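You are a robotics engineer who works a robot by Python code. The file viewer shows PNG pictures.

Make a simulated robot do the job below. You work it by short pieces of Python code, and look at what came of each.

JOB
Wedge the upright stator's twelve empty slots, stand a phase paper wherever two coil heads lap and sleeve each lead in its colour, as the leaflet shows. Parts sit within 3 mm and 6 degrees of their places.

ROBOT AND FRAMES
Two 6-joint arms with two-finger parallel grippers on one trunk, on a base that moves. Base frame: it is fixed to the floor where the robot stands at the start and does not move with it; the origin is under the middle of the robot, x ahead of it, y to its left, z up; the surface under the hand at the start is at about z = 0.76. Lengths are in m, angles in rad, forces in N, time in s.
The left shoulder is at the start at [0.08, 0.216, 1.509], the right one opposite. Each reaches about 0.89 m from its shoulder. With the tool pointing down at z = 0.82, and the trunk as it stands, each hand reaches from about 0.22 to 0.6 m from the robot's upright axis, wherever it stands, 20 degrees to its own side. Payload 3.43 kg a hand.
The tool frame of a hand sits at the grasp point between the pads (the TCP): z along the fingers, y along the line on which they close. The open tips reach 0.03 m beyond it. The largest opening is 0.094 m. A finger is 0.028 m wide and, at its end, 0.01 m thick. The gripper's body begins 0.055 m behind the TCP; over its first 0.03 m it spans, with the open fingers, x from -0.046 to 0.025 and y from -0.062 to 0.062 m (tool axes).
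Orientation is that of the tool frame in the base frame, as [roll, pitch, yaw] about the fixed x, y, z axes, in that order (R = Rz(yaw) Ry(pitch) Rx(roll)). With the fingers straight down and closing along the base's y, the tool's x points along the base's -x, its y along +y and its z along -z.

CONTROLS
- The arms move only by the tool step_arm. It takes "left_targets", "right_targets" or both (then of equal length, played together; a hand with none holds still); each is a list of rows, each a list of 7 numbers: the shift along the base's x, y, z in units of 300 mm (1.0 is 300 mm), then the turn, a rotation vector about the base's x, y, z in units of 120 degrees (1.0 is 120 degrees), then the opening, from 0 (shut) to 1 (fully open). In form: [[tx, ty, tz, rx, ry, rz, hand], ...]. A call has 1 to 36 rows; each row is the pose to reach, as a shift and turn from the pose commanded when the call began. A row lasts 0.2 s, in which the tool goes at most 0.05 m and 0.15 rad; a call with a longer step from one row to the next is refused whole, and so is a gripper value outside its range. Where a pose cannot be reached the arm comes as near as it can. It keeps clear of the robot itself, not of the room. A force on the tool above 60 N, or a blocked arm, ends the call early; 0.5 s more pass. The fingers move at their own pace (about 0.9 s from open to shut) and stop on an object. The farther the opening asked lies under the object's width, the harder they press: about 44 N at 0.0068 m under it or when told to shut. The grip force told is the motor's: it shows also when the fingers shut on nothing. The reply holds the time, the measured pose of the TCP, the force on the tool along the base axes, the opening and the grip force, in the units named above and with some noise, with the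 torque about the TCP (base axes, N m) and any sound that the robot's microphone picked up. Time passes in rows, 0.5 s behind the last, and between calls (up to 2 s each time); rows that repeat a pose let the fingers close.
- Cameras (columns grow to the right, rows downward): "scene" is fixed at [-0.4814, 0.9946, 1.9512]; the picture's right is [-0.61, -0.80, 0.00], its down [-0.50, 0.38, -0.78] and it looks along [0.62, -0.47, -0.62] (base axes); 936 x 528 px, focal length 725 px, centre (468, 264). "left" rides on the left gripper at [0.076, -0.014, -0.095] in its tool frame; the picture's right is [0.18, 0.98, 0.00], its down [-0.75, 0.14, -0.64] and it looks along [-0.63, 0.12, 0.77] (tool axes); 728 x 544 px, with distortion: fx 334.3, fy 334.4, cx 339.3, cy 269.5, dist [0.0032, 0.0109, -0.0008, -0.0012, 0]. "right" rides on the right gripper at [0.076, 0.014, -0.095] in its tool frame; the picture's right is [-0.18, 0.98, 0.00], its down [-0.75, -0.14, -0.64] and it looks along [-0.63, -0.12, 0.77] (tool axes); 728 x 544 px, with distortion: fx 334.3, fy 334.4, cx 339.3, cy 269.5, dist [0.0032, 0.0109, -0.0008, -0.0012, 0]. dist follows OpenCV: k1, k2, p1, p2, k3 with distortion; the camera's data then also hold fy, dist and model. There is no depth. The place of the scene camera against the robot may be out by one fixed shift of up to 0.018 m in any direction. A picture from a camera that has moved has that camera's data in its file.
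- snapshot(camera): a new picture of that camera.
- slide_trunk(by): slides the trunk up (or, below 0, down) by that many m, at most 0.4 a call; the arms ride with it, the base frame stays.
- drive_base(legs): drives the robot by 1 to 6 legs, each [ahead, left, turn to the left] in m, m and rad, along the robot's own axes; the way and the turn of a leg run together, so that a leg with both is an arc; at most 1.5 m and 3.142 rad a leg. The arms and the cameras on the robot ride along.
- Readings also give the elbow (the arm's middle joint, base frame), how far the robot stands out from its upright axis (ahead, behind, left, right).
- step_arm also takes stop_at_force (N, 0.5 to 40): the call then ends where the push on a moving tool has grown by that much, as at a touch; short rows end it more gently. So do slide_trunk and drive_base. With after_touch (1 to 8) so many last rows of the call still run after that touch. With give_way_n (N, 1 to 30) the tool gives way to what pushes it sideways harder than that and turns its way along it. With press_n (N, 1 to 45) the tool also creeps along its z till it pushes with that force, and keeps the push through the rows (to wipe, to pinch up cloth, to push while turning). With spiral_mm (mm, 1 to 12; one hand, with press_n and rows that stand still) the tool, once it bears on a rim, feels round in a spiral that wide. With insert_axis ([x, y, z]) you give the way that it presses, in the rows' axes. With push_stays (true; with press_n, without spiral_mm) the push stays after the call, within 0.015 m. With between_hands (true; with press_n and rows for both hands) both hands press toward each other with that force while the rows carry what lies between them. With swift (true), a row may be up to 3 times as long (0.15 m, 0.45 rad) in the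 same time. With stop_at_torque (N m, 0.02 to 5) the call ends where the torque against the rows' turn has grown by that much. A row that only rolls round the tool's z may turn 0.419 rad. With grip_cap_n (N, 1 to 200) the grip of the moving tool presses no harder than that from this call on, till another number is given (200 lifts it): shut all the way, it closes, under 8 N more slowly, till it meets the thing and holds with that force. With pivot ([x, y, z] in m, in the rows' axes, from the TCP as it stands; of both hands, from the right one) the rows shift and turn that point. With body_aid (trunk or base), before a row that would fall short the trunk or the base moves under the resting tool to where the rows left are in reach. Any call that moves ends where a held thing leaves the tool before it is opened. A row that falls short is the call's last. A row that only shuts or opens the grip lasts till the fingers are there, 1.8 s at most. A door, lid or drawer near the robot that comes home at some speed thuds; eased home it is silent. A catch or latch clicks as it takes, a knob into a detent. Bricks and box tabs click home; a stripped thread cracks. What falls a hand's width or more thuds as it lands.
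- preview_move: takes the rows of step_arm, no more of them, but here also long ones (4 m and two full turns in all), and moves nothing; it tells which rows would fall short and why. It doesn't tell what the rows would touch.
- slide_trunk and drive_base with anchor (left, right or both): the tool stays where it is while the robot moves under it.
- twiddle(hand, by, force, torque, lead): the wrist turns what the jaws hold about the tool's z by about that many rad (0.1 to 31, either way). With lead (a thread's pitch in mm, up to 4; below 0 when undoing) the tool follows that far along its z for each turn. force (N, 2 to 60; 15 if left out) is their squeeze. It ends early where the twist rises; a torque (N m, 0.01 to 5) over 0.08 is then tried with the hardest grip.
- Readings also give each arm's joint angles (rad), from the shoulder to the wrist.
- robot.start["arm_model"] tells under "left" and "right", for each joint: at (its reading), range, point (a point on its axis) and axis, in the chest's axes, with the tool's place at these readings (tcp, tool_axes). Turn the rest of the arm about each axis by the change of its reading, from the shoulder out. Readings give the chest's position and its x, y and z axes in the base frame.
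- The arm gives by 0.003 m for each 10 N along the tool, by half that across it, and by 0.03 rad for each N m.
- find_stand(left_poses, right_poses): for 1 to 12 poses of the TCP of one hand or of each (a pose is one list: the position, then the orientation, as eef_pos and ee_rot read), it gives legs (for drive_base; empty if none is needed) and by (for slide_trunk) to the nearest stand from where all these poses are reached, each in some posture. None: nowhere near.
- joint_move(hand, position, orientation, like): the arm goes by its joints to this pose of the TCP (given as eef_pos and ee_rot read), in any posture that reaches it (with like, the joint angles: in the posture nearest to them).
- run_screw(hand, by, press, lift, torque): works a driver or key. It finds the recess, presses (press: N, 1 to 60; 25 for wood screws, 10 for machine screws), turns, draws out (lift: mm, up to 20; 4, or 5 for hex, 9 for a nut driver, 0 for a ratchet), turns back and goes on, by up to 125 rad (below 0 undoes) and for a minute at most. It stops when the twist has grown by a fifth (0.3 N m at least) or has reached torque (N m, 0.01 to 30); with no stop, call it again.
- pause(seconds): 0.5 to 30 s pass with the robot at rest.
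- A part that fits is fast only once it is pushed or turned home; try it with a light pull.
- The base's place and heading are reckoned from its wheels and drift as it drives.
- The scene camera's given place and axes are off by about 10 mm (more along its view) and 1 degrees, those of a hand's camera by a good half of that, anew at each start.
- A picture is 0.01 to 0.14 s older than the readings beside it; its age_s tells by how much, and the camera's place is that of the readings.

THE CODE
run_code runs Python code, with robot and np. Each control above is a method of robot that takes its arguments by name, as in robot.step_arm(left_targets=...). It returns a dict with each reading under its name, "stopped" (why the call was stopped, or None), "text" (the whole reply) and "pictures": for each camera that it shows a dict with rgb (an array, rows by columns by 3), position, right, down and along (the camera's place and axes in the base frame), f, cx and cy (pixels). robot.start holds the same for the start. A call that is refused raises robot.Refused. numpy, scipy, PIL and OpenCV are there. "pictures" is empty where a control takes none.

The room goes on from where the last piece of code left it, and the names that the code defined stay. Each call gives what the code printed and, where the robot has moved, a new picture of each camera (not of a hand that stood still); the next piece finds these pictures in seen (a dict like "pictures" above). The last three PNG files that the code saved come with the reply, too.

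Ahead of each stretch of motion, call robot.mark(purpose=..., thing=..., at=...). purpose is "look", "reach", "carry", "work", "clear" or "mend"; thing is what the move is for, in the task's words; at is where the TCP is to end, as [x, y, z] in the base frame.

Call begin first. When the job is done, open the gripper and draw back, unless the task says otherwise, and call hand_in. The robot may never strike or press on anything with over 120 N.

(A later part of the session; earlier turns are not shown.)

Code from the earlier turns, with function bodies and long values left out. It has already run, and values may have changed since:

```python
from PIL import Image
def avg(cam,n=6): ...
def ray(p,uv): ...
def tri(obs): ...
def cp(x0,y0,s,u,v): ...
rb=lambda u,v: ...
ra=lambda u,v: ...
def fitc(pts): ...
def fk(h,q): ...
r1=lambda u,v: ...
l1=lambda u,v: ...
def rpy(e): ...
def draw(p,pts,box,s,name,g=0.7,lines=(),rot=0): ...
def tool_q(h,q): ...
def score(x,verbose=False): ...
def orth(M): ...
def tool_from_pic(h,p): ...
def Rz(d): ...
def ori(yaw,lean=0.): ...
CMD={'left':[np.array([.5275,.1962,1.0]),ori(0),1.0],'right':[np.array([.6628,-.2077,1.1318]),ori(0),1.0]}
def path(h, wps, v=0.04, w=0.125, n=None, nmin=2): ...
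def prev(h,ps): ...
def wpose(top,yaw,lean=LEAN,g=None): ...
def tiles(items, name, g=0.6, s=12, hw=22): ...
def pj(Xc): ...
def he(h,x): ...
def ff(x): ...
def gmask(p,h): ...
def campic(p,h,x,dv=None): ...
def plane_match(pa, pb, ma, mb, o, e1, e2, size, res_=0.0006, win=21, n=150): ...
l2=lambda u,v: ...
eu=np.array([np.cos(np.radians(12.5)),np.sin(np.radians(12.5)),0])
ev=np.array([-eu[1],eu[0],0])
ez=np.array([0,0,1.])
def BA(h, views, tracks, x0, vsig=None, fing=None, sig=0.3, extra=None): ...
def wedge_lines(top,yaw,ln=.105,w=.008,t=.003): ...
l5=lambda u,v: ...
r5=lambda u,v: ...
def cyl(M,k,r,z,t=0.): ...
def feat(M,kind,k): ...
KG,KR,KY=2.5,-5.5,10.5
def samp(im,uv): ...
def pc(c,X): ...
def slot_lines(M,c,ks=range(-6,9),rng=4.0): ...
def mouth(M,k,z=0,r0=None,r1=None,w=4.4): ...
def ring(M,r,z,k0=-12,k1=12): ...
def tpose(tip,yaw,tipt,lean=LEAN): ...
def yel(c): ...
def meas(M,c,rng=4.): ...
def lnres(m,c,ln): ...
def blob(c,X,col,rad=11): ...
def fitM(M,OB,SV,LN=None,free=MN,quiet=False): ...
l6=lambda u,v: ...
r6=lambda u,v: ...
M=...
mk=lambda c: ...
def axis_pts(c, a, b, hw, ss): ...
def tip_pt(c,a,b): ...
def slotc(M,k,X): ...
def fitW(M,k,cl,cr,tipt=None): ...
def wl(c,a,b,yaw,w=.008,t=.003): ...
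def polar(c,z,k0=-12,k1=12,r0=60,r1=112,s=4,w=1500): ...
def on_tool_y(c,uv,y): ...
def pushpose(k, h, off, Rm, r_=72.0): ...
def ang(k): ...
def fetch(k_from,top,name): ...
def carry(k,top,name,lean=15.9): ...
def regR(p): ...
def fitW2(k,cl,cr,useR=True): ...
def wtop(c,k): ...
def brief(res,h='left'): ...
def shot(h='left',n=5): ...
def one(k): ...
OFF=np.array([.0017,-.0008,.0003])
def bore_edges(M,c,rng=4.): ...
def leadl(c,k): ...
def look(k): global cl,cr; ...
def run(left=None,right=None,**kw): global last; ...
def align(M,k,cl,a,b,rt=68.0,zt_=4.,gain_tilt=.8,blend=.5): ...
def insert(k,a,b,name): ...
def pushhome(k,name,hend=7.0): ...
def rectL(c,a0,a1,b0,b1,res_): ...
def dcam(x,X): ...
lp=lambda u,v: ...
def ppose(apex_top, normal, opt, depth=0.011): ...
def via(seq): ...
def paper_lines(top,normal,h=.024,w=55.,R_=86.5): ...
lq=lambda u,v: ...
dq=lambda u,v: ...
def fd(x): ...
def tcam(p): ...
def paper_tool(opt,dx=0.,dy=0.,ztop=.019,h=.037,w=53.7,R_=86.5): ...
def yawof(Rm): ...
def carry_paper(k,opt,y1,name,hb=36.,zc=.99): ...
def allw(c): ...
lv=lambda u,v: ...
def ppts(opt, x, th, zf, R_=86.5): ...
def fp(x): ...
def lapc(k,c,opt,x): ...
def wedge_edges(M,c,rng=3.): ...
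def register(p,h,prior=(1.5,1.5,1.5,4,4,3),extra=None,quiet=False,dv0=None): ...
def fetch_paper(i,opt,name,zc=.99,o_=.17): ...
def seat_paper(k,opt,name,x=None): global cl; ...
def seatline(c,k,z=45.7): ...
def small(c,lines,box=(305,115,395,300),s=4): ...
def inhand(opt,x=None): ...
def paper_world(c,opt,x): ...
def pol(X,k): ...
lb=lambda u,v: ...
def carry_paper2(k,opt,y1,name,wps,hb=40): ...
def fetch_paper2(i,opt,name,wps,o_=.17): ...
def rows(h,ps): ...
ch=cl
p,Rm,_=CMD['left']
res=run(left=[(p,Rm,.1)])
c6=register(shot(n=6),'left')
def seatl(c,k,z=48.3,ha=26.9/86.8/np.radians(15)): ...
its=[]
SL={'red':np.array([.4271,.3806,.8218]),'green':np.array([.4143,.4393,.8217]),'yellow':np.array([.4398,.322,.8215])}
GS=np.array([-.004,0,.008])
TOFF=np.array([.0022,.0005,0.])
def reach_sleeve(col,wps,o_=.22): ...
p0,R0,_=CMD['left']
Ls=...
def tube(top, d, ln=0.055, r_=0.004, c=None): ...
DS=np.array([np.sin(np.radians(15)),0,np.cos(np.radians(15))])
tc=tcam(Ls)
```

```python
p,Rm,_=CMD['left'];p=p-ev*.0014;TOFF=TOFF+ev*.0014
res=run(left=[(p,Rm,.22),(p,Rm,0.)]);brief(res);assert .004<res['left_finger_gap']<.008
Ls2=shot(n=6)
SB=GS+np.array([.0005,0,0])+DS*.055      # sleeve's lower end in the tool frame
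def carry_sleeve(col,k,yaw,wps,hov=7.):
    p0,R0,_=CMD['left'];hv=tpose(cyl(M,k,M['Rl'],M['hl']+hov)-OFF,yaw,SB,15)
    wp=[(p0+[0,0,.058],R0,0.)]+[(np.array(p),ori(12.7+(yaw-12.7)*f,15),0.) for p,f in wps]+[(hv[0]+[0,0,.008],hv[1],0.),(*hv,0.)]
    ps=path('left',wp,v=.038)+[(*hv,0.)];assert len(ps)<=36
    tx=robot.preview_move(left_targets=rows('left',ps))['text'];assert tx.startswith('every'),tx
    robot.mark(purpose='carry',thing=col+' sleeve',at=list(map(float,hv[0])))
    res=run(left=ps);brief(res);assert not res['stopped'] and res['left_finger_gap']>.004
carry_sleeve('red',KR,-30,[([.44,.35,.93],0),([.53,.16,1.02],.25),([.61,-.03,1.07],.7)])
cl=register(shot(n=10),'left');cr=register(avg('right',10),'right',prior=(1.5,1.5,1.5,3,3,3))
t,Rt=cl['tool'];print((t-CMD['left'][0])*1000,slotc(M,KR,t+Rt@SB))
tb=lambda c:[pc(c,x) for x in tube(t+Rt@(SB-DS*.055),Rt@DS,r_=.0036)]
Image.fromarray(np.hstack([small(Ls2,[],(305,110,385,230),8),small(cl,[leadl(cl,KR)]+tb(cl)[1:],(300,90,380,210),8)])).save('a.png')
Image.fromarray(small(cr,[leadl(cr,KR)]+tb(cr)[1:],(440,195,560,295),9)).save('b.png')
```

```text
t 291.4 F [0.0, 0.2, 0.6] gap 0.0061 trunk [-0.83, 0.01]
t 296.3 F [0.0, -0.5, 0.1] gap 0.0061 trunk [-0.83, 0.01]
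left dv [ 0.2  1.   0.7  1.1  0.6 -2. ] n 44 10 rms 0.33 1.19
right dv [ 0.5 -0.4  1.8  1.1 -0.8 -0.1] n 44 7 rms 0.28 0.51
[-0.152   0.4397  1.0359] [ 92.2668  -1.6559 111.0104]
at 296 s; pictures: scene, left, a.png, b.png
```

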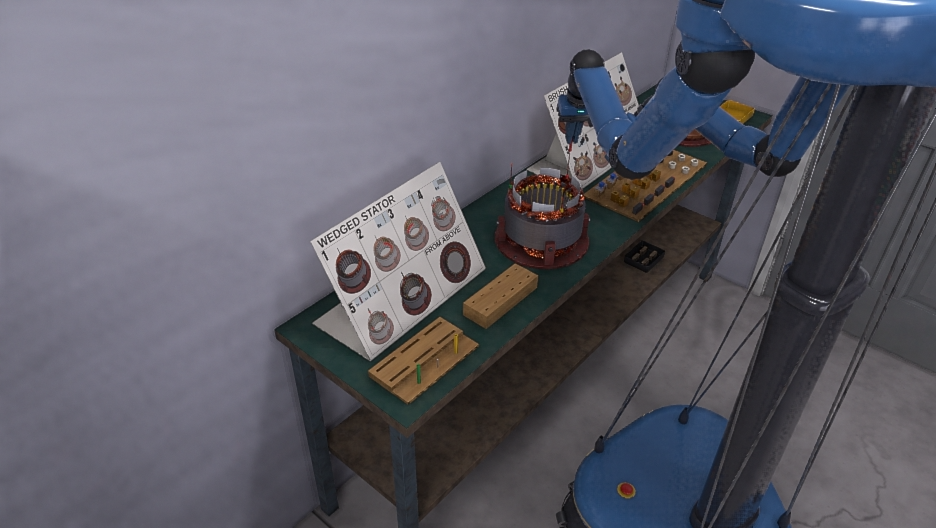

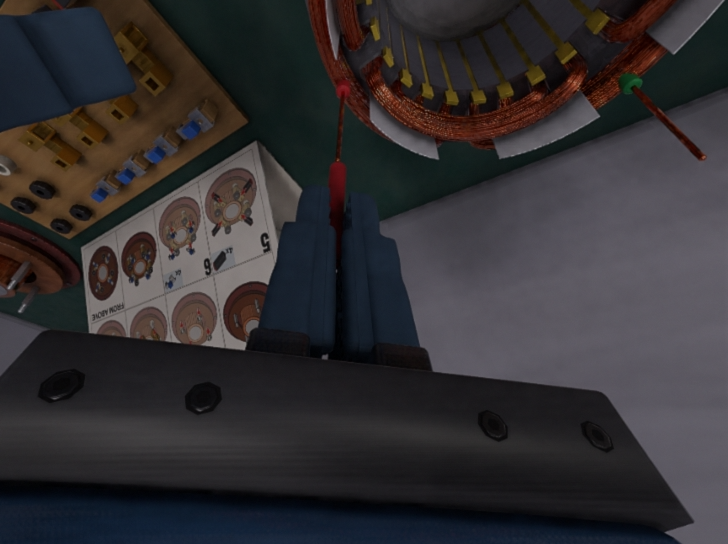

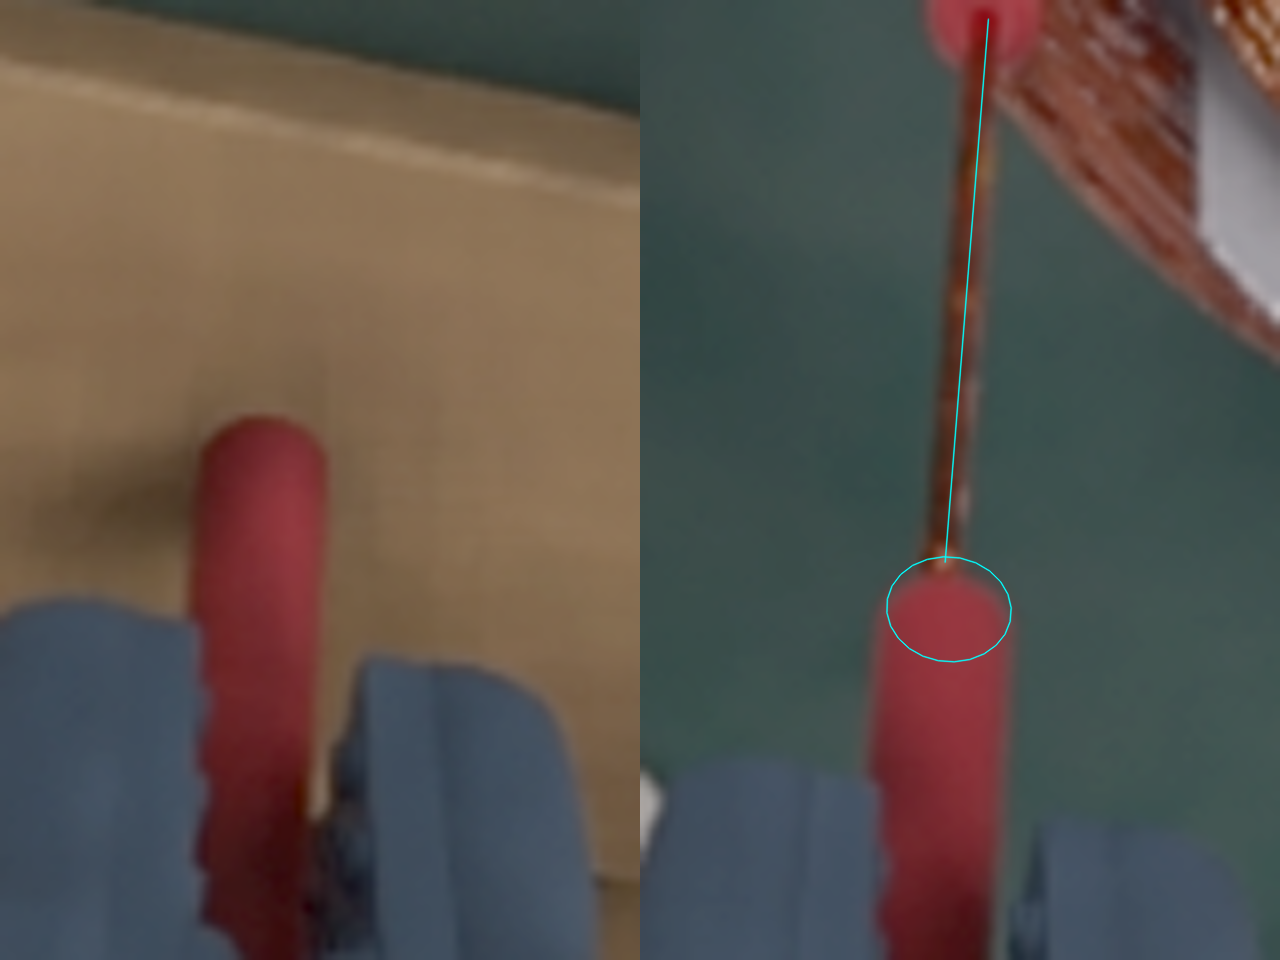

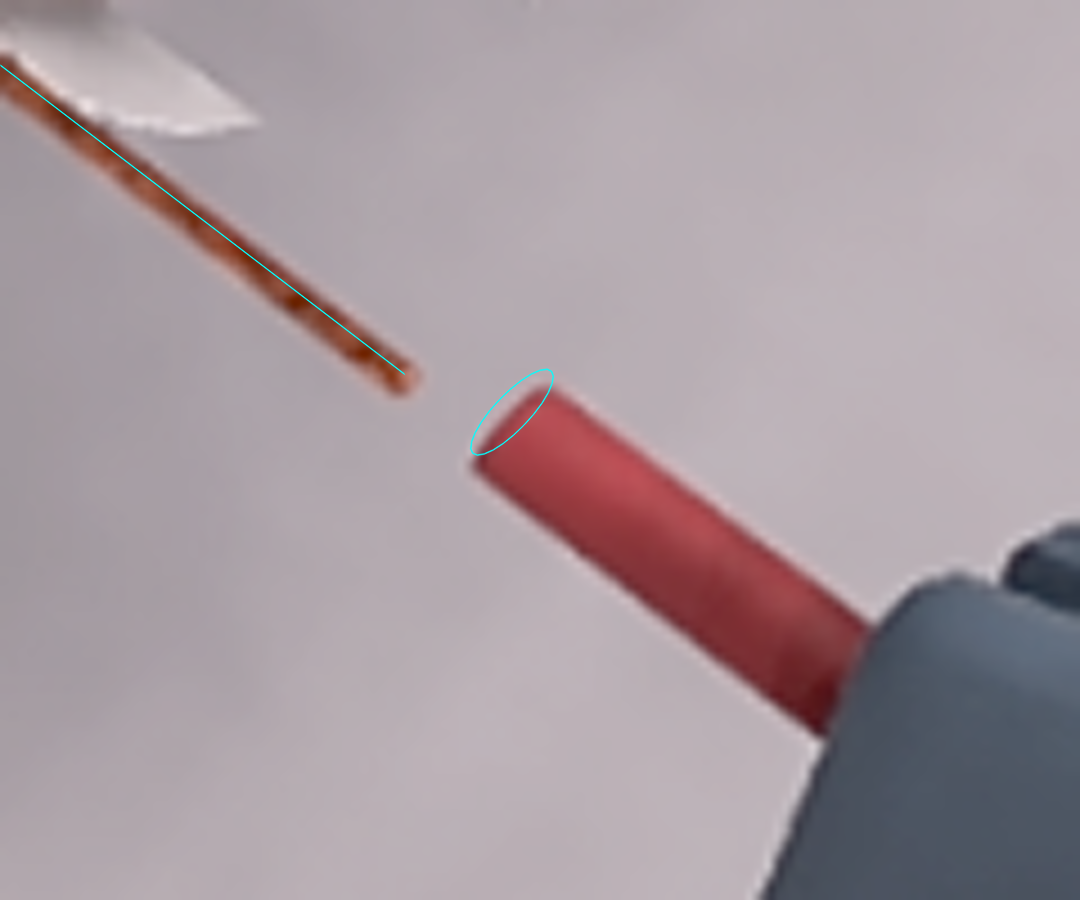

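```python
sl=lambda u,v:cp(300,90,8,u-640,v);sr=lambda u,v:cp(440,195,9,u,v)
Xs,e1_=tri([(cl,sl(947,627)),(cr,sr(512,426))]);Xl,e2_=tri([(cl,sl(944,557)),(cr,sr(403,378))])
print(slotc(M,KR,Xs),e1_,slotc(M,KR,Xl),e2_,(Xs-Xl)*1000,'tool',Rt.T@(Xs-t))
def plane(c,u0,u1): 
    n=np.cross(ray(c,u0)[1],ray(c,u1)[1]);return n/np.linalg.norm(n)
ds=np.cross(plane(cl,sl(947,627),sl(937,900)),plane(cr,sr(512,426),sr(850,683)));ds*=np.sign(ds[2])/np.linalg.norm(ds)
dl=np.cross(plane(cl,sl(944,557),sl(984,40)),plane(cr,sr(403,378),sr(0,71)));dl*=np.sign(dl[2])/np.linalg.norm(dl);print(ds,dl,-Rt@DS)
```

```text
[ 92.7494  -1.0063 111.5338] [array([-0.0094,  0.0258]), array([ 0.0013, -0.02  ])] [ 94.1099  -0.1141 103.3167] [array([-0.2038,  0.5678]), array([ 0.0365, -0.4444])] [-1.1622  1.1386  8.217 ] tool [0.0098 0.0001 0.0608]
[0.0305 0.0155 0.9994] [-0.0006  0.002   1.    ] [ 0.0022 -0.0021  1.    ]
at 296 s; pictures: none, as the robot has not moved
```

```python
def bar(c,a,b,score,hw,ss):
    # centre line of a coloured bar between 3D points, from a score image; returns point and direction in px
    d=(b-a)/np.linalg.norm(b-a);tt=np.arange(-hw,hw+.01,.2);pts=[]
    for s_ in ss:
        P=pc(c,a+d*(s_+np.linspace(-.0012,.0012,3))[:,None]);e_=P[-1]-P[0];n=np.array([-e_[1],e_[0]])/np.linalg.norm(e_)
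        pr=samp(score,P[:,None]+tt[None,:,None]*n).mean(0);bg=min(pr[:3].mean(),pr[-3:].mean());th=bg+.5*(np.percentile(pr,80 if hw>8 else 92)-bg)
        i=np.where(pr>th)[0]
        if len(i)==0 or i[0]==0 or i[-1]==len(tt)-1: continue
        l,r_=i[0],i[-1];tl=tt[l]-.2*(pr[l]-th)/(pr[l]-pr[l-1]);tr=tt[r_]+.2*(pr[r_]-th)/(pr[r_]-pr[r_+1]);pts.append(P[1]+n*(tl+tr)/2)
    return np.array(pts)
def diffbg(c,uv):
    im=c['rgb'].astype(np.float32);bg=np.median(im[int(uv[1])-3:int(uv[1])+4,int(uv[0])-3:int(uv[0])+4].reshape(-1,3),0);return np.linalg.norm(im-bg,axis=2).astype(np.float32)
def offs(k,cams,sb):
    t,Rt=cams[0]['tool'];S=t+Rt@sb;Lt=cyl(M,k,M['Rl'],M['hl']);A=[];B=[]
    for c in cams:
        u=pc(c,Lt);e_=pc(c,Lt+[0,0,.005])-u;e_/=np.linalg.norm(e_);n=np.array([-e_[1],e_[0]]);sc_=diffbg(c,u-e_*8+n*12)
        pl=bar(c,Lt,Lt-ez*.05,sc_,7,np.arange(.004,.02,.002));ps_=bar(c,S,S+ez*.05,sc_,13,np.arange(.004,.017,.002))
        def lat(pts,X0,zs):
            line=pc(c,X0+ez*np.linspace(*zs,50)[:,None]);return np.median([(q-line[np.argmin(np.linalg.norm(line-q,axis=1))])@n for q in pts])
        dl=lat(pl,Lt,(-.03,0));ds_=lat(ps_,S,(0,.03))
        J=np.array([(pc(c,S+v*.001)-pc(c,S))@n for v in np.eye(3)[:2]]);A.append(J);B.append(ds_-dl);print(len(pl),len(ps_),round(dl,2),round(ds_,2),J.round(2))
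    return (S-Lt)*1000+np.r_[np.linalg.solve(np.array(A),np.array(B)),0]
SB=np.array([.0098,.0001,.0608])
print(offs(KR,[cl,cr],SB))
p,Rm,_=CMD['left'];p=p+[.0009,-.0009,-.0045]
robot.mark(purpose='work',thing='red sleeve onto the red lead',at=list(map(float,p-[0,0,.07])))
res=run(left=[(p,Rm,0.)]);brief(res)
cl=register(shot(n=8),'left');cr=register(avg('right',8),'right',prior=(1.5,1.5,1.5,3,3,3))
print(offs(KR,[cl,cr],SB))
Image.fromarray(np.hstack([small(cl,[],(315,130,365,190),8),small(cr,[],(460,215,520,275),8)])).save('a.png')
```

```text
8 7 -0.03 -0.22 [-0.87 -1.98]
8 7 0.66 0.4 [ 0.93 -1.47]
[-1.3113  1.1639  8.2745]
t 296.9 F [0.4, 0.7, -1.2] gap 0.0061 trunk [-0.83, 0.01]
left dv [ 0.5  0.8  0.3  2.   1.4 -3.2] n 43 10 rms 0.36 1.12
right dv [ 0.3 -0.5  1.8  1.1 -0.6 -0.6] n 44 7 rms 0.24 0.39
8 7 0.1 -0.11 [-0.87 -1.98]
8 7 0.59 0.67 [ 0.9  -1.44]
[0.5277 0.0146 2.9884]
at 297 s; pictures: scene, left, a.png
```

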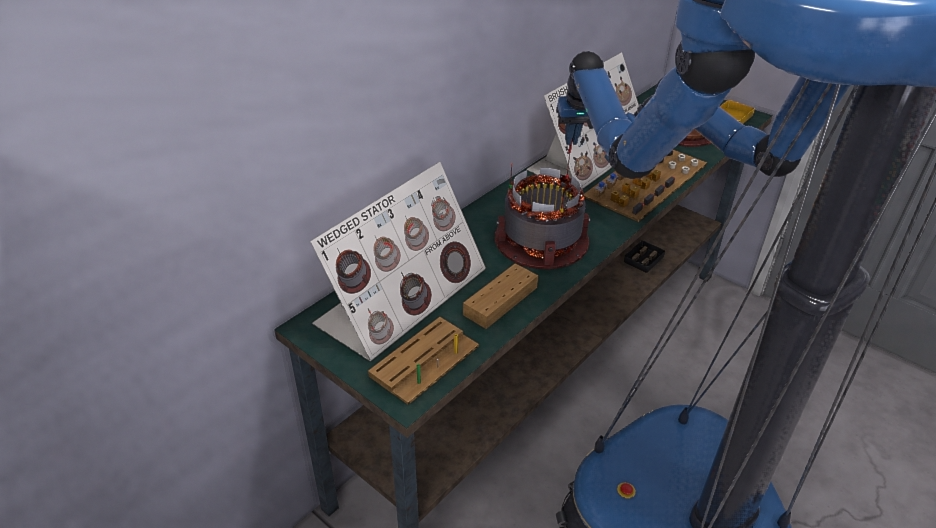

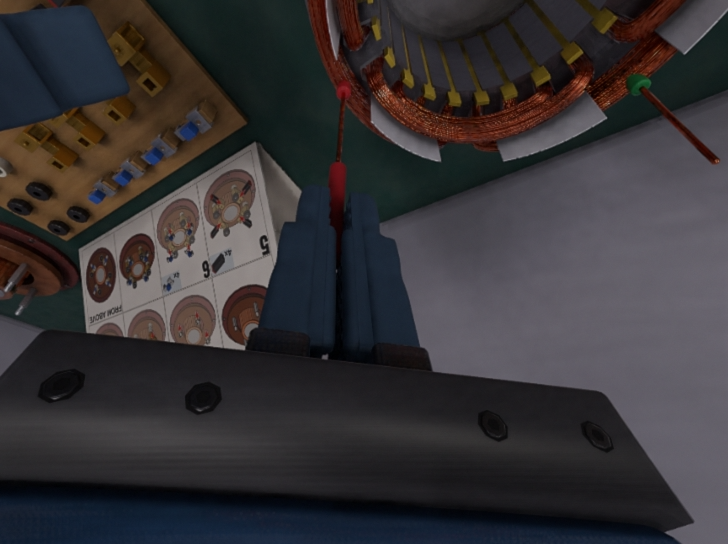

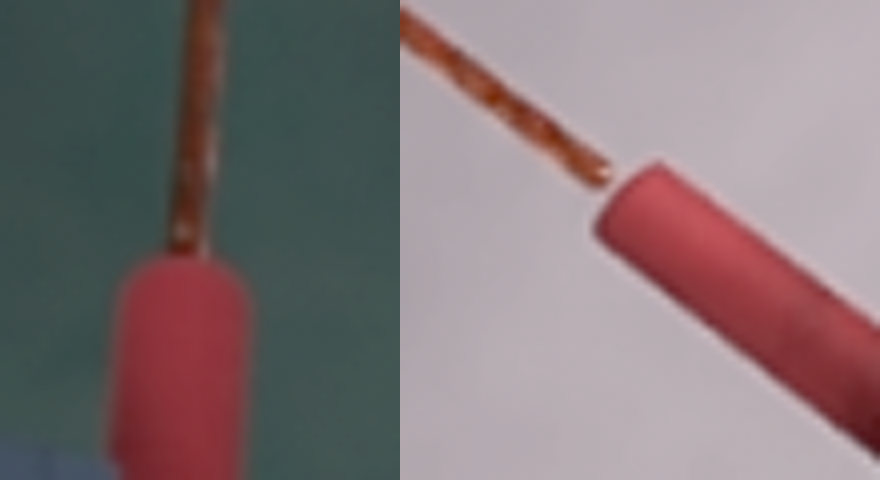

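```python
def slide_sleeve(k,h0,dxy,col):
    p,Rm,_=CMD['left'];p=p+np.r_[dxy,0]
    res=run(left=[(p-[0,0,z/1000],Rm,0.) for z in(1,3,6,10,14)],stop_at_force=4);brief(res);assert not res['stopped']
    dep=h0+M['hl']-M['hc']
    res=run(left=[(p-[0,0,z/1000],Rm,0.) for z in list(np.linspace(14,dep-3,12)[1:])+[dep,dep+2,dep+4]],stop_at_force=12);brief(res);print(res['left_moment'])
    c=register(shot(n=6),'left');t,Rt=c['tool'];print('lower end',slotc(M,k,t+Rt@SB).round(1));return c
c=slide_sleeve(KR,3.,np.array([-.0003,0]),'red')
Rr=avg('right',6)
Image.fromarray(np.hstack([small(c,[],(300,120,380,210),7),small(Rr,[],(395,160,495,250),7)])).save('a.png')
```

```text
t 298.2 F [0.2, -0.1, 0.8] gap 0.0061 trunk [-0.83, 0.01]
t 301.3 F [-2.0, 2.0, 10.4] gap 0.0061 trunk [-0.83, 0.01]
[0.07, 0.1, -0.01]
left dv [-0.2  0.  -0.5  2.3  0.1 -3.8] n 49 13 rms 0.41 1.05
lower end [94.5 -0.1 37.7]
at 301 s; pictures: scene, left, a.png
```

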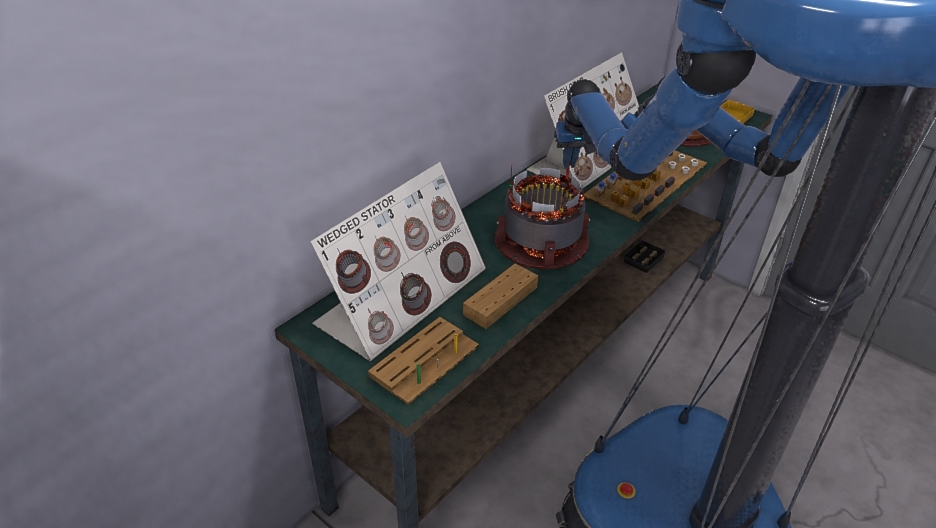

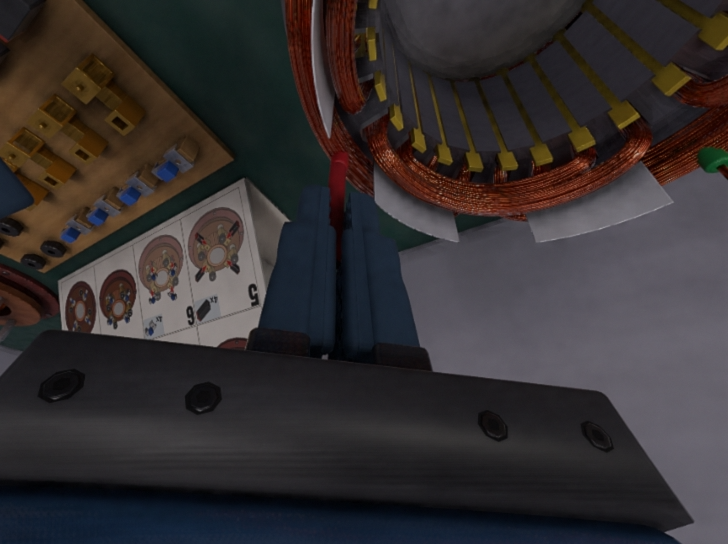

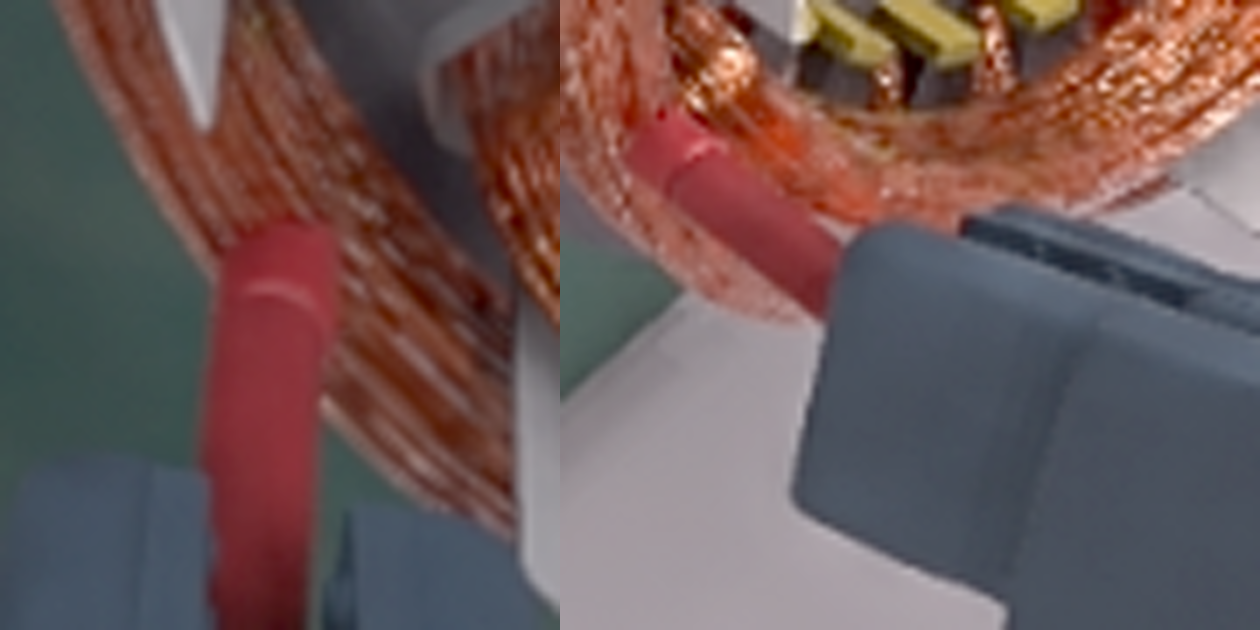

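```python
def release_sleeve(col):
    p0,R0,_=CMD['left'];p=p0+[0,0,.004]
    robot.mark(purpose='clear',thing=col+' sleeve',at=list(map(float,p+[0,0,.05])))
    res=run(left=[(p,R0,0.),(p,R0,.22)]);brief(res);return p,R0
p,R0=release_sleeve('red')
Ls=reach_sleeve('green',[(p-R0[:,2]*.03,R0,.22),(p-R0[:,2]*.055+[0,.005,.003],R0,.22),(np.array([.60,-.04,1.045]),ori(-15,15),.22),(np.array([.50,.2,.985]),ori(5,15),.22)])
Rr=register(avg('right',6),'right',prior=(1.5,1.5,1.5,3,3,3))
tc=tcam(Ls);Image.fromarray(np.hstack([small(tc,[pc(tc,x) for x in tube(GS,DS,r_=.0036)],(295,140,385,280),6),small(Rr,[leadl(Rr,KR)],(390,140,530,280),6)])).save('a.png')
```

```text
t 302.2 F [-0.4, 0.9, -0.8] gap 0.0206 trunk [-0.83, 0.01]
t 307.2 F [-0.7, -0.4, -0.4] gap 0.0206 trunk [-0.83, 0.01]
right dv [-0.2 -1.   1.2  0.9 -0.5  0.9] n 44 7 rms 0.4 0.56
at 307 s; pictures: scene, left, a.png
```

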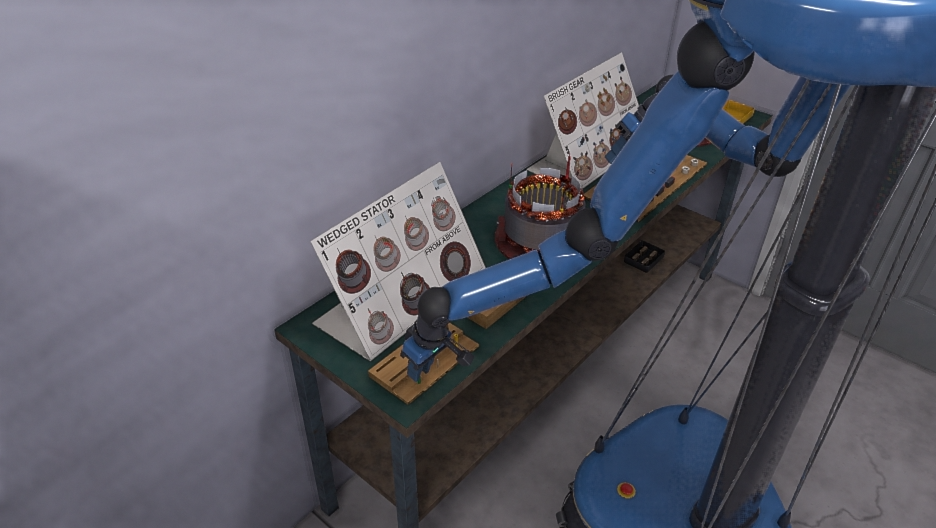

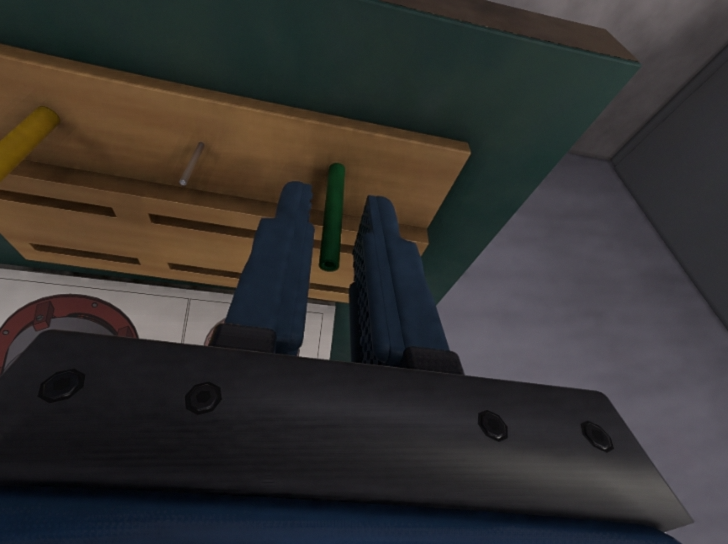

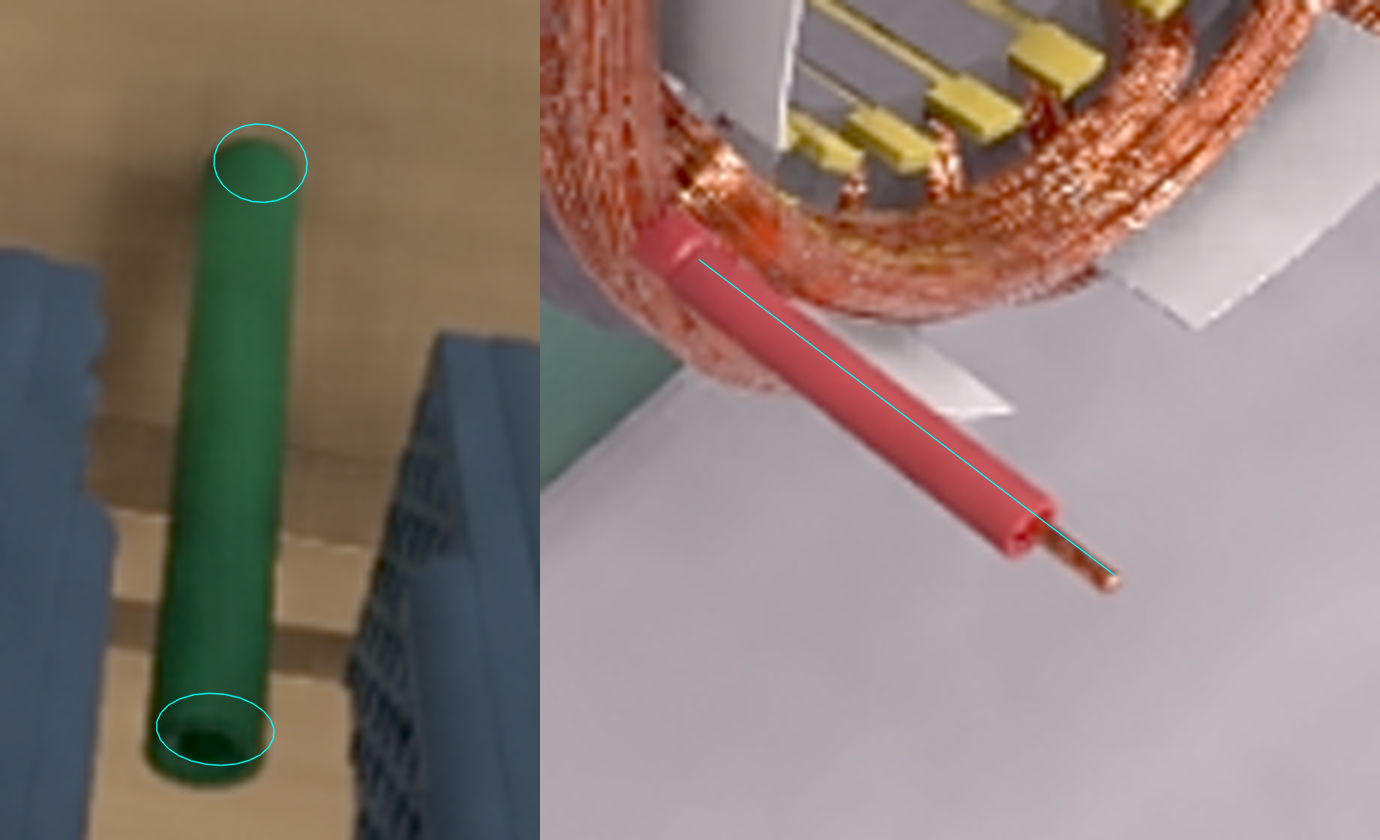

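```python
p,Rm,_=CMD['left'];p=p-ev*.0004+eu*.0008
res=run(left=[(p,Rm,.22),(p,Rm,0.)]);brief(res);assert .004<res['left_finger_gap']<.008
carry_sleeve('green',KG,-10,[([.43,.405,.93],0),([.54,.2,1.02],.3),([.66,.0,1.068],.85)],hov=5.5)
cl=register(shot(n=10),'left');cr=register(avg('right',10),'right',prior=(1.5,1.5,1.5,3,3,3))
t,Rt=cl['tool'];print((t-CMD['left'][0])*1000,slotc(M,KG,t+Rt@SB))
u=pc(cr,t+Rt@SB).astype(int)
Image.fromarray(np.hstack([small(cl,[leadl(cl,KG)]+tb(cl)[1:],(305,125,375,195),8),small(cr,[leadl(cr,KG)]+tb(cr)[1:],(u[0]-40,u[1]-35,u[0]+40,u[1]+35),8)])).save('a.png');print(u)
print(offs(KG,[cl,cr],SB))
```

```text
t 308.1 F [-0.6, 0.6, 0.0] gap 0.0062 trunk [-0.83, 0.01]
t 312.6 F [0.1, 0.1, -0.1] gap 0.0062 trunk [-0.83, 0.01]
left dv [ 0.4 -0.1 -0.5  3.6 -2.3  2.2] n 25 7 rms 0.34 0.59
right dv [-0.1 -0.5  0.5  0.1 -1.   1. ] n 45 7 rms 0.34 0.56
[ 0.3365 -0.1698 -0.483 ] [ 93.5743   1.2611 108.0261]
[629 169]
numpy/_core/fromnumeric.py:3860: RuntimeWarning: Mean of empty slice.
  return _methods._mean(a, axis=axis, dtype=dtype,
numpy/_core/_methods.py:144: RuntimeWarning: invalid value encountered in scalar divide
  ret = ret.dtype.type(ret / rcount)
8 0 0.47 nan [-0.13 -2.16]
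8 7 0.2 -0.45 [ 1.15 -0.99]
[   nan    nan 4.7358]
at 313 s; pictures: scene, left, a.png
```

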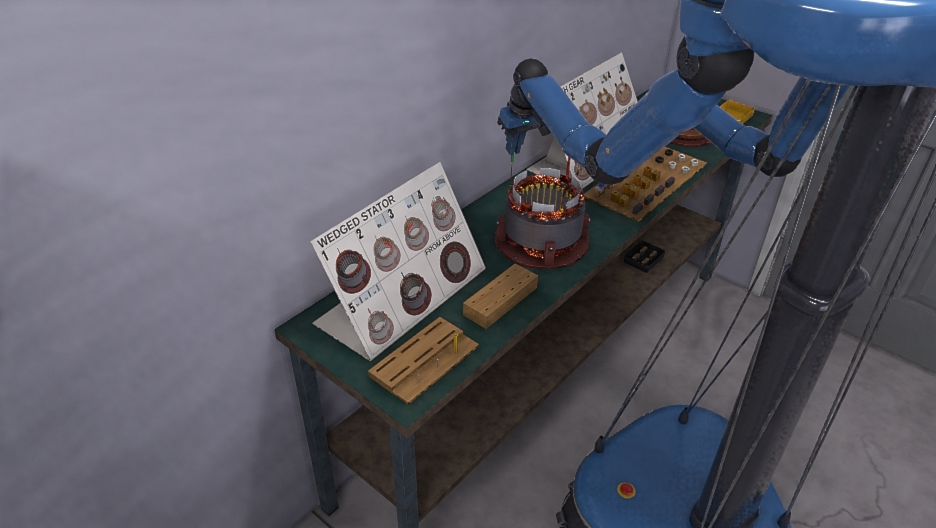

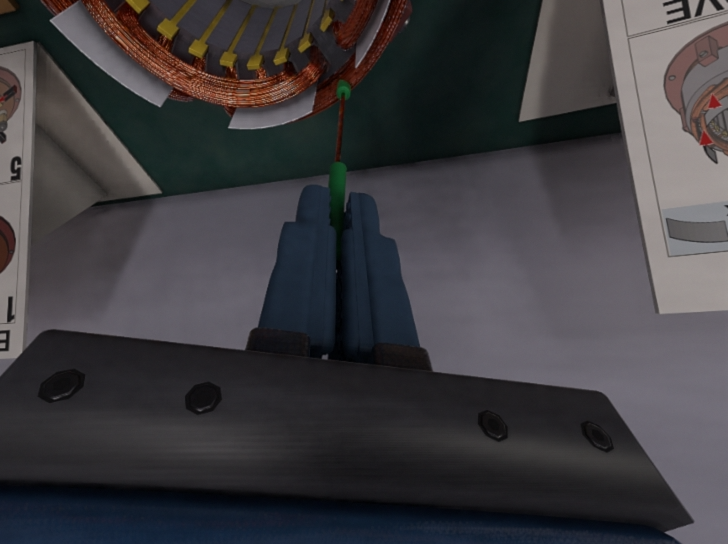

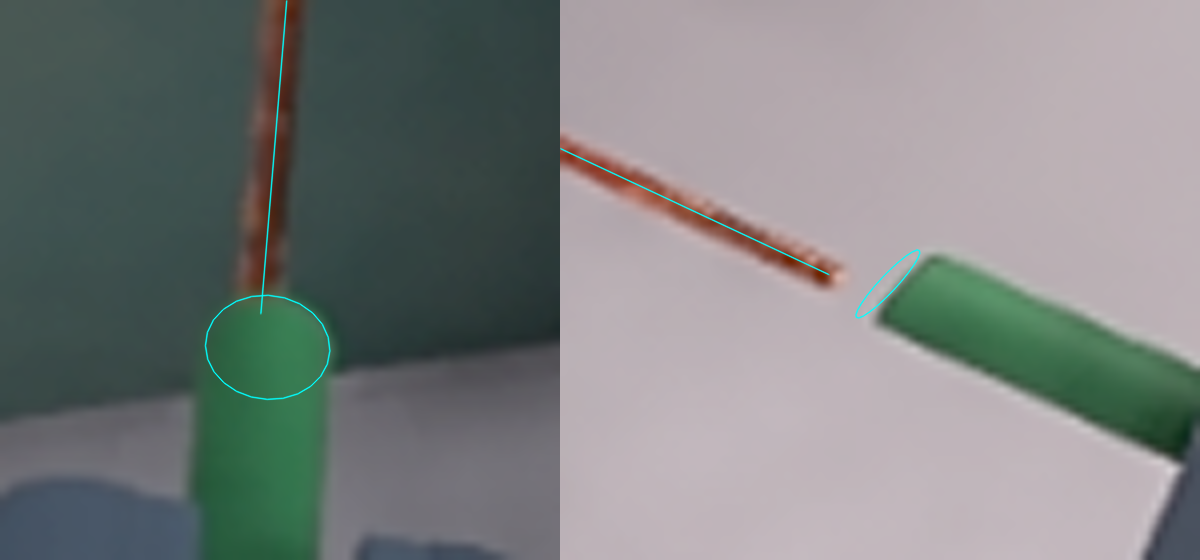

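```python
def score_col(c,col):
    im=c['rgb'].astype(np.float32);r_,g_,b_=im[...,0],im[...,1],im[...,2];s_=r_+g_+b_+20
    return {'green':(g_-(r_+b_)/2)/s_,'lead':(r_-g_)/s_,'yellow':(g_-b_)/s_}[col].astype(np.float32)
def offs(k,cams,sb,col):
    t,Rt=cams[0]['tool'];S=t+Rt@sb;Lt=cyl(M,k,M['Rl'],M['hl']);A=[];B=[]
    for c in cams:
        u=pc(c,Lt);e_=pc(c,Lt+[0,0,.005])-u;e_/=np.linalg.norm(e_);n=np.array([-e_[1],e_[0]])
        pl=bar(c,Lt,Lt-ez*.05,diffbg(c,u-e_*8+n*12),7,np.arange(.004,.02,.002));ps_=bar(c,S,S+ez*.05,score_col(c,col),13,np.arange(.004,.017,.002))
        def lat(pts,X0,zs):
            line=pc(c,X0+ez*np.linspace(*zs,50)[:,None]);return np.median([(q-line[np.argmin(np.linalg.norm(line-q,axis=1))])@n for q in pts])
        dl=lat(pl,Lt,(-.03,0));ds_=lat(ps_,S,(0,.03))
        J=np.array([(pc(c,S+v*.001)-pc(c,S))@n for v in np.eye(3)[:2]]);A.append(J);B.append(ds_-dl);print(len(pl),len(ps_),round(dl,2),round(ds_,2),J.round(2))
    return (S-Lt)*1000+np.r_[np.linalg.solve(np.array(A),np.array(B)),0]
d=offs(KG,[cl,cr],SB,'green');print(d)
p,Rm,_=CMD['left'];p=p+np.r_[-d[:2]*.001*.7,-.003]
robot.mark(purpose='work',thing='green sleeve onto the green lead',at=list(map(float,p-[0,0,.07])))
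res=run(left=[(p,Rm,0.)]);brief(res)
cl=register(shot(n=8),'left');cr=register(avg('right',8),'right',prior=(1.5,1.5,1.5,3,3,3))
d=offs(KG,[cl,cr],SB,'green');print(d);assert np.linalg.norm(d[:2])<1.2
c=slide_sleeve(KG,d[2]+1,-d[:2]*.0006,'green')
Rr=avg('right',6)
Image.fromarray(np.hstack([small(c,[],(300,120,380,210),6),small(Rr,[],(510,100,610,190),6)])).save('a.png')
```

```text
8 7 0.47 -0.06 [-0.13 -2.16]
8 7 0.2 -0.65 [ 1.15 -0.99]
[-1.6789  0.9088  4.7358]
t 313.1 F [1.1, -0.4, 0.1] gap 0.0062 trunk [-0.83, 0.01]
left dv [ 0.8 -0.3  0.6  1.7 -1.8  1.2] n 24 7 rms 0.32 0.45
right dv [-0.9 -0.8  1.   0.4 -0.3  0.9] n 44 7 rms 0.38 0.5
8 7 0.35 -0.1 [-0.12 -2.16]
8 7 0.15 -0.67 [ 1.14 -0.97]
[-0.2486 -0.0758  1.3981]
t 314.5 F [-0.3, 0.6, -0.5] gap 0.0062 trunk [-0.83, 0.01]
t 317.6 F [-0.9, 0.2, 6.7] gap 0.0062 trunk [-0.83, 0.01]
[-0.02, 0.04, 0.01]
left dv [-1.2  0.9  1.   1.4  0.9  5.6] n 38 11 rms 0.43 0.69
lower end [94.7  0.1 37.6]
at 318 s; pictures: scene, left, a.png
```

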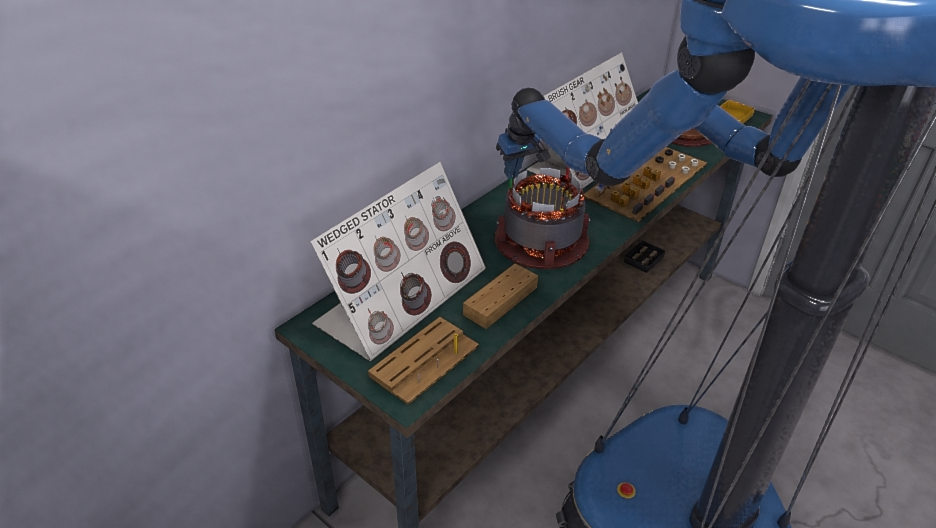

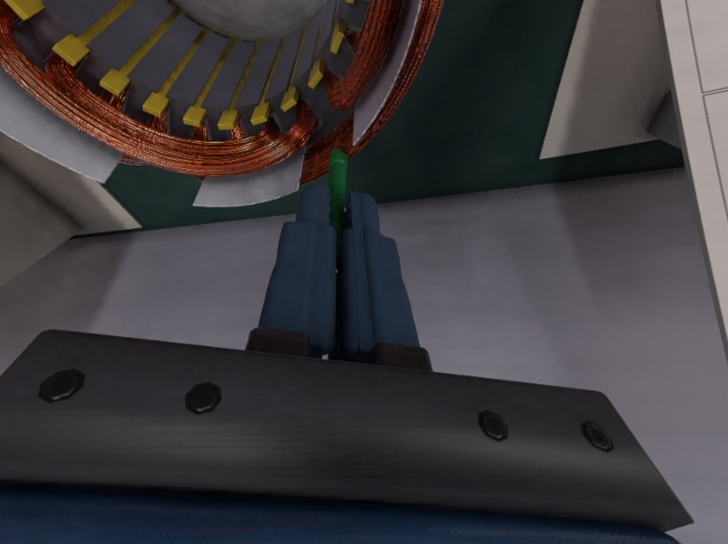

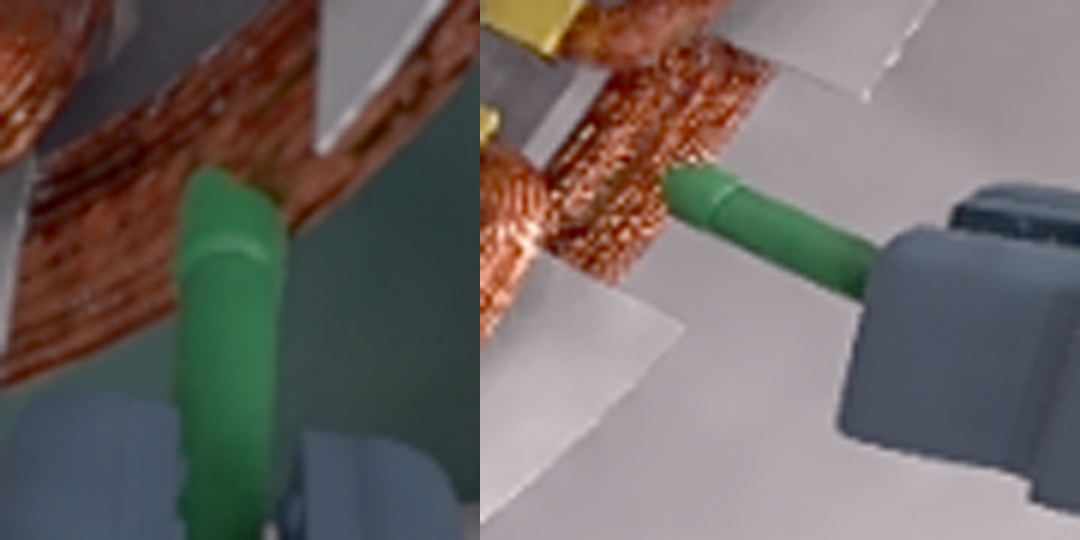

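```python
p,R0=release_sleeve('green')
TOFF=TOFF+ev*.0003
Ls=reach_sleeve('yellow',[(p-R0[:,2]*.03,R0,.22),(p-R0[:,2]*.055+[0,.003,.003],R0,.22),(np.array([.63,.03,1.04]),ori(-3,15),.22),(np.array([.51,.2,.975]),ori(8,15),.22)])
Rr=register(avg('right',6),'right',prior=(1.5,1.5,1.5,3,3,3))
tc=tcam(Ls);Image.fromarray(np.hstack([small(tc,[pc(tc,x) for x in tube(GS,DS,r_=.0036)],(295,140,385,280),5),small(Rr,[],(510,60,650,200),5)])).save('a.png')
```

```text
t 318.5 F [-0.2, 1.1, -0.2] gap 0.0203 trunk [-0.83, 0.01]
t 322.4 F [0.6, 0.2, -0.1] gap 0.0203 trunk [-0.83, 0.01]
right dv [-0.1 -1.5  0.1  0.4  0.5  0.9] n 45 7 rms 0.45 0.47
at 322 s; pictures: scene, left, a.png
```

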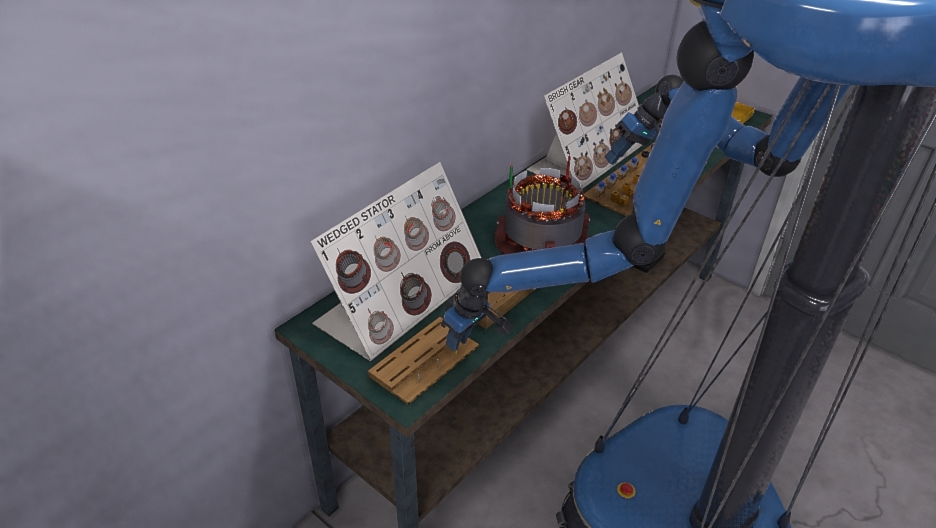

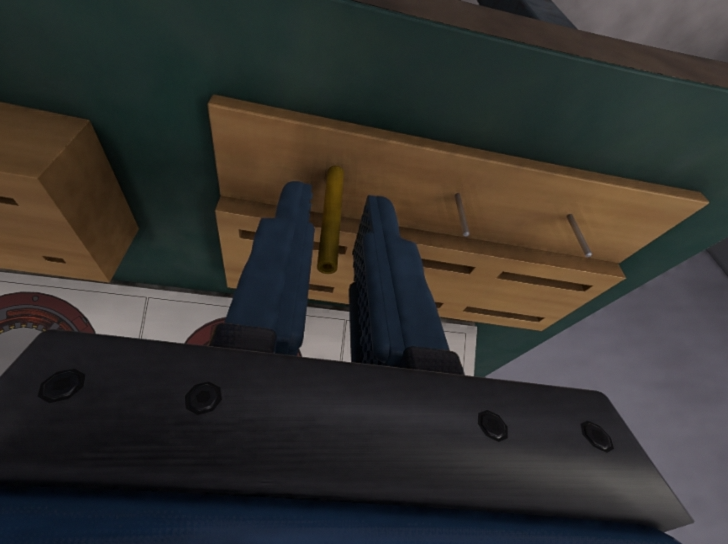

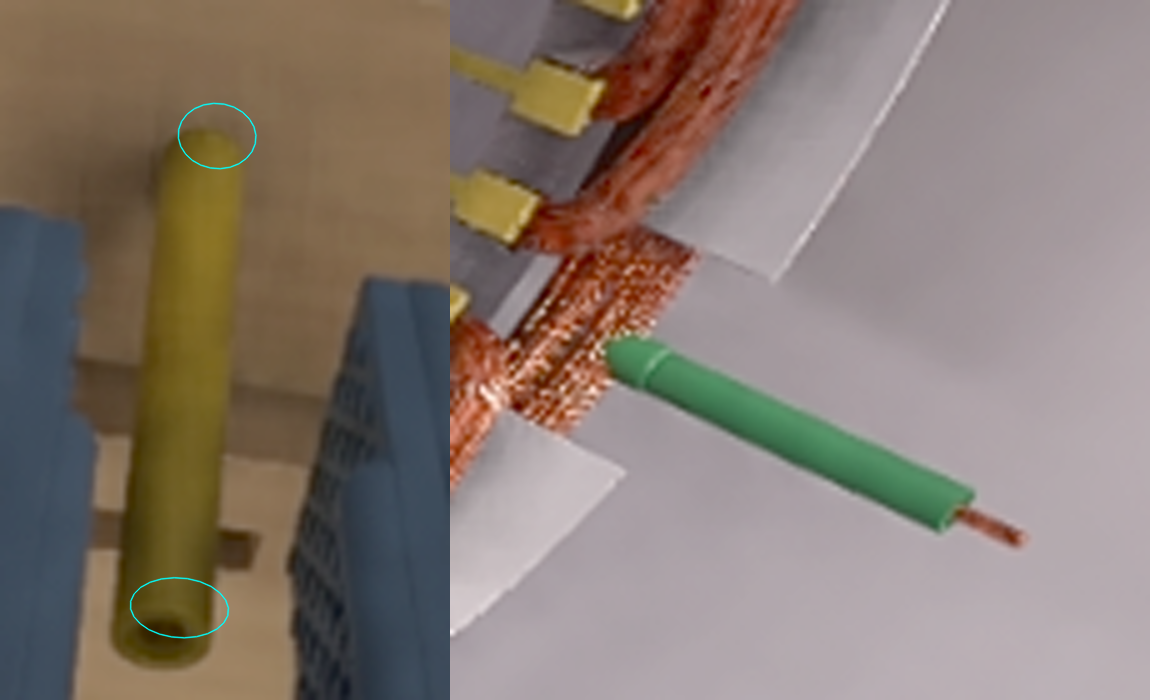

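```python
p,Rm,_=CMD['left'];p=p-ev*.001+eu*.002
res=run(left=[(p,Rm,.22),(p,Rm,0.)]);brief(res);assert .004<res['left_finger_gap']<.008
carry_sleeve('yellow',KY,-55,[([.45,.29,.93],0),([.53,.13,1.015],.35),([.565,-.02,1.06],.9)],hov=9)
cl=register(shot(n=10),'left')
t,Rt=cl['tool'];print((t-CMD['left'][0])*1000,slotc(M,KY,t+Rt@SB))
Image.fromarray(small(cl,[leadl(cl,KY)]+tb(cl)[1:],(310,75,370,195),9)).save('a.png')
```

```text
t 323.3 F [-0.1, -0.1, 0.4] gap 0.0065 trunk [-0.83, 0.01]
t 327.4 F [1.4, -0.1, -0.2] gap 0.0065 trunk [-0.83, 0.01]
left dv [ 1.2  0.6 -0.2  0.6 -0.8  2.8] n 22 19 rms 0.57 1.68
[-0.0145  0.0116  0.6797] [ 95.763   -0.2329 112.6829]
at 327 s; pictures: scene, left, a.png
```

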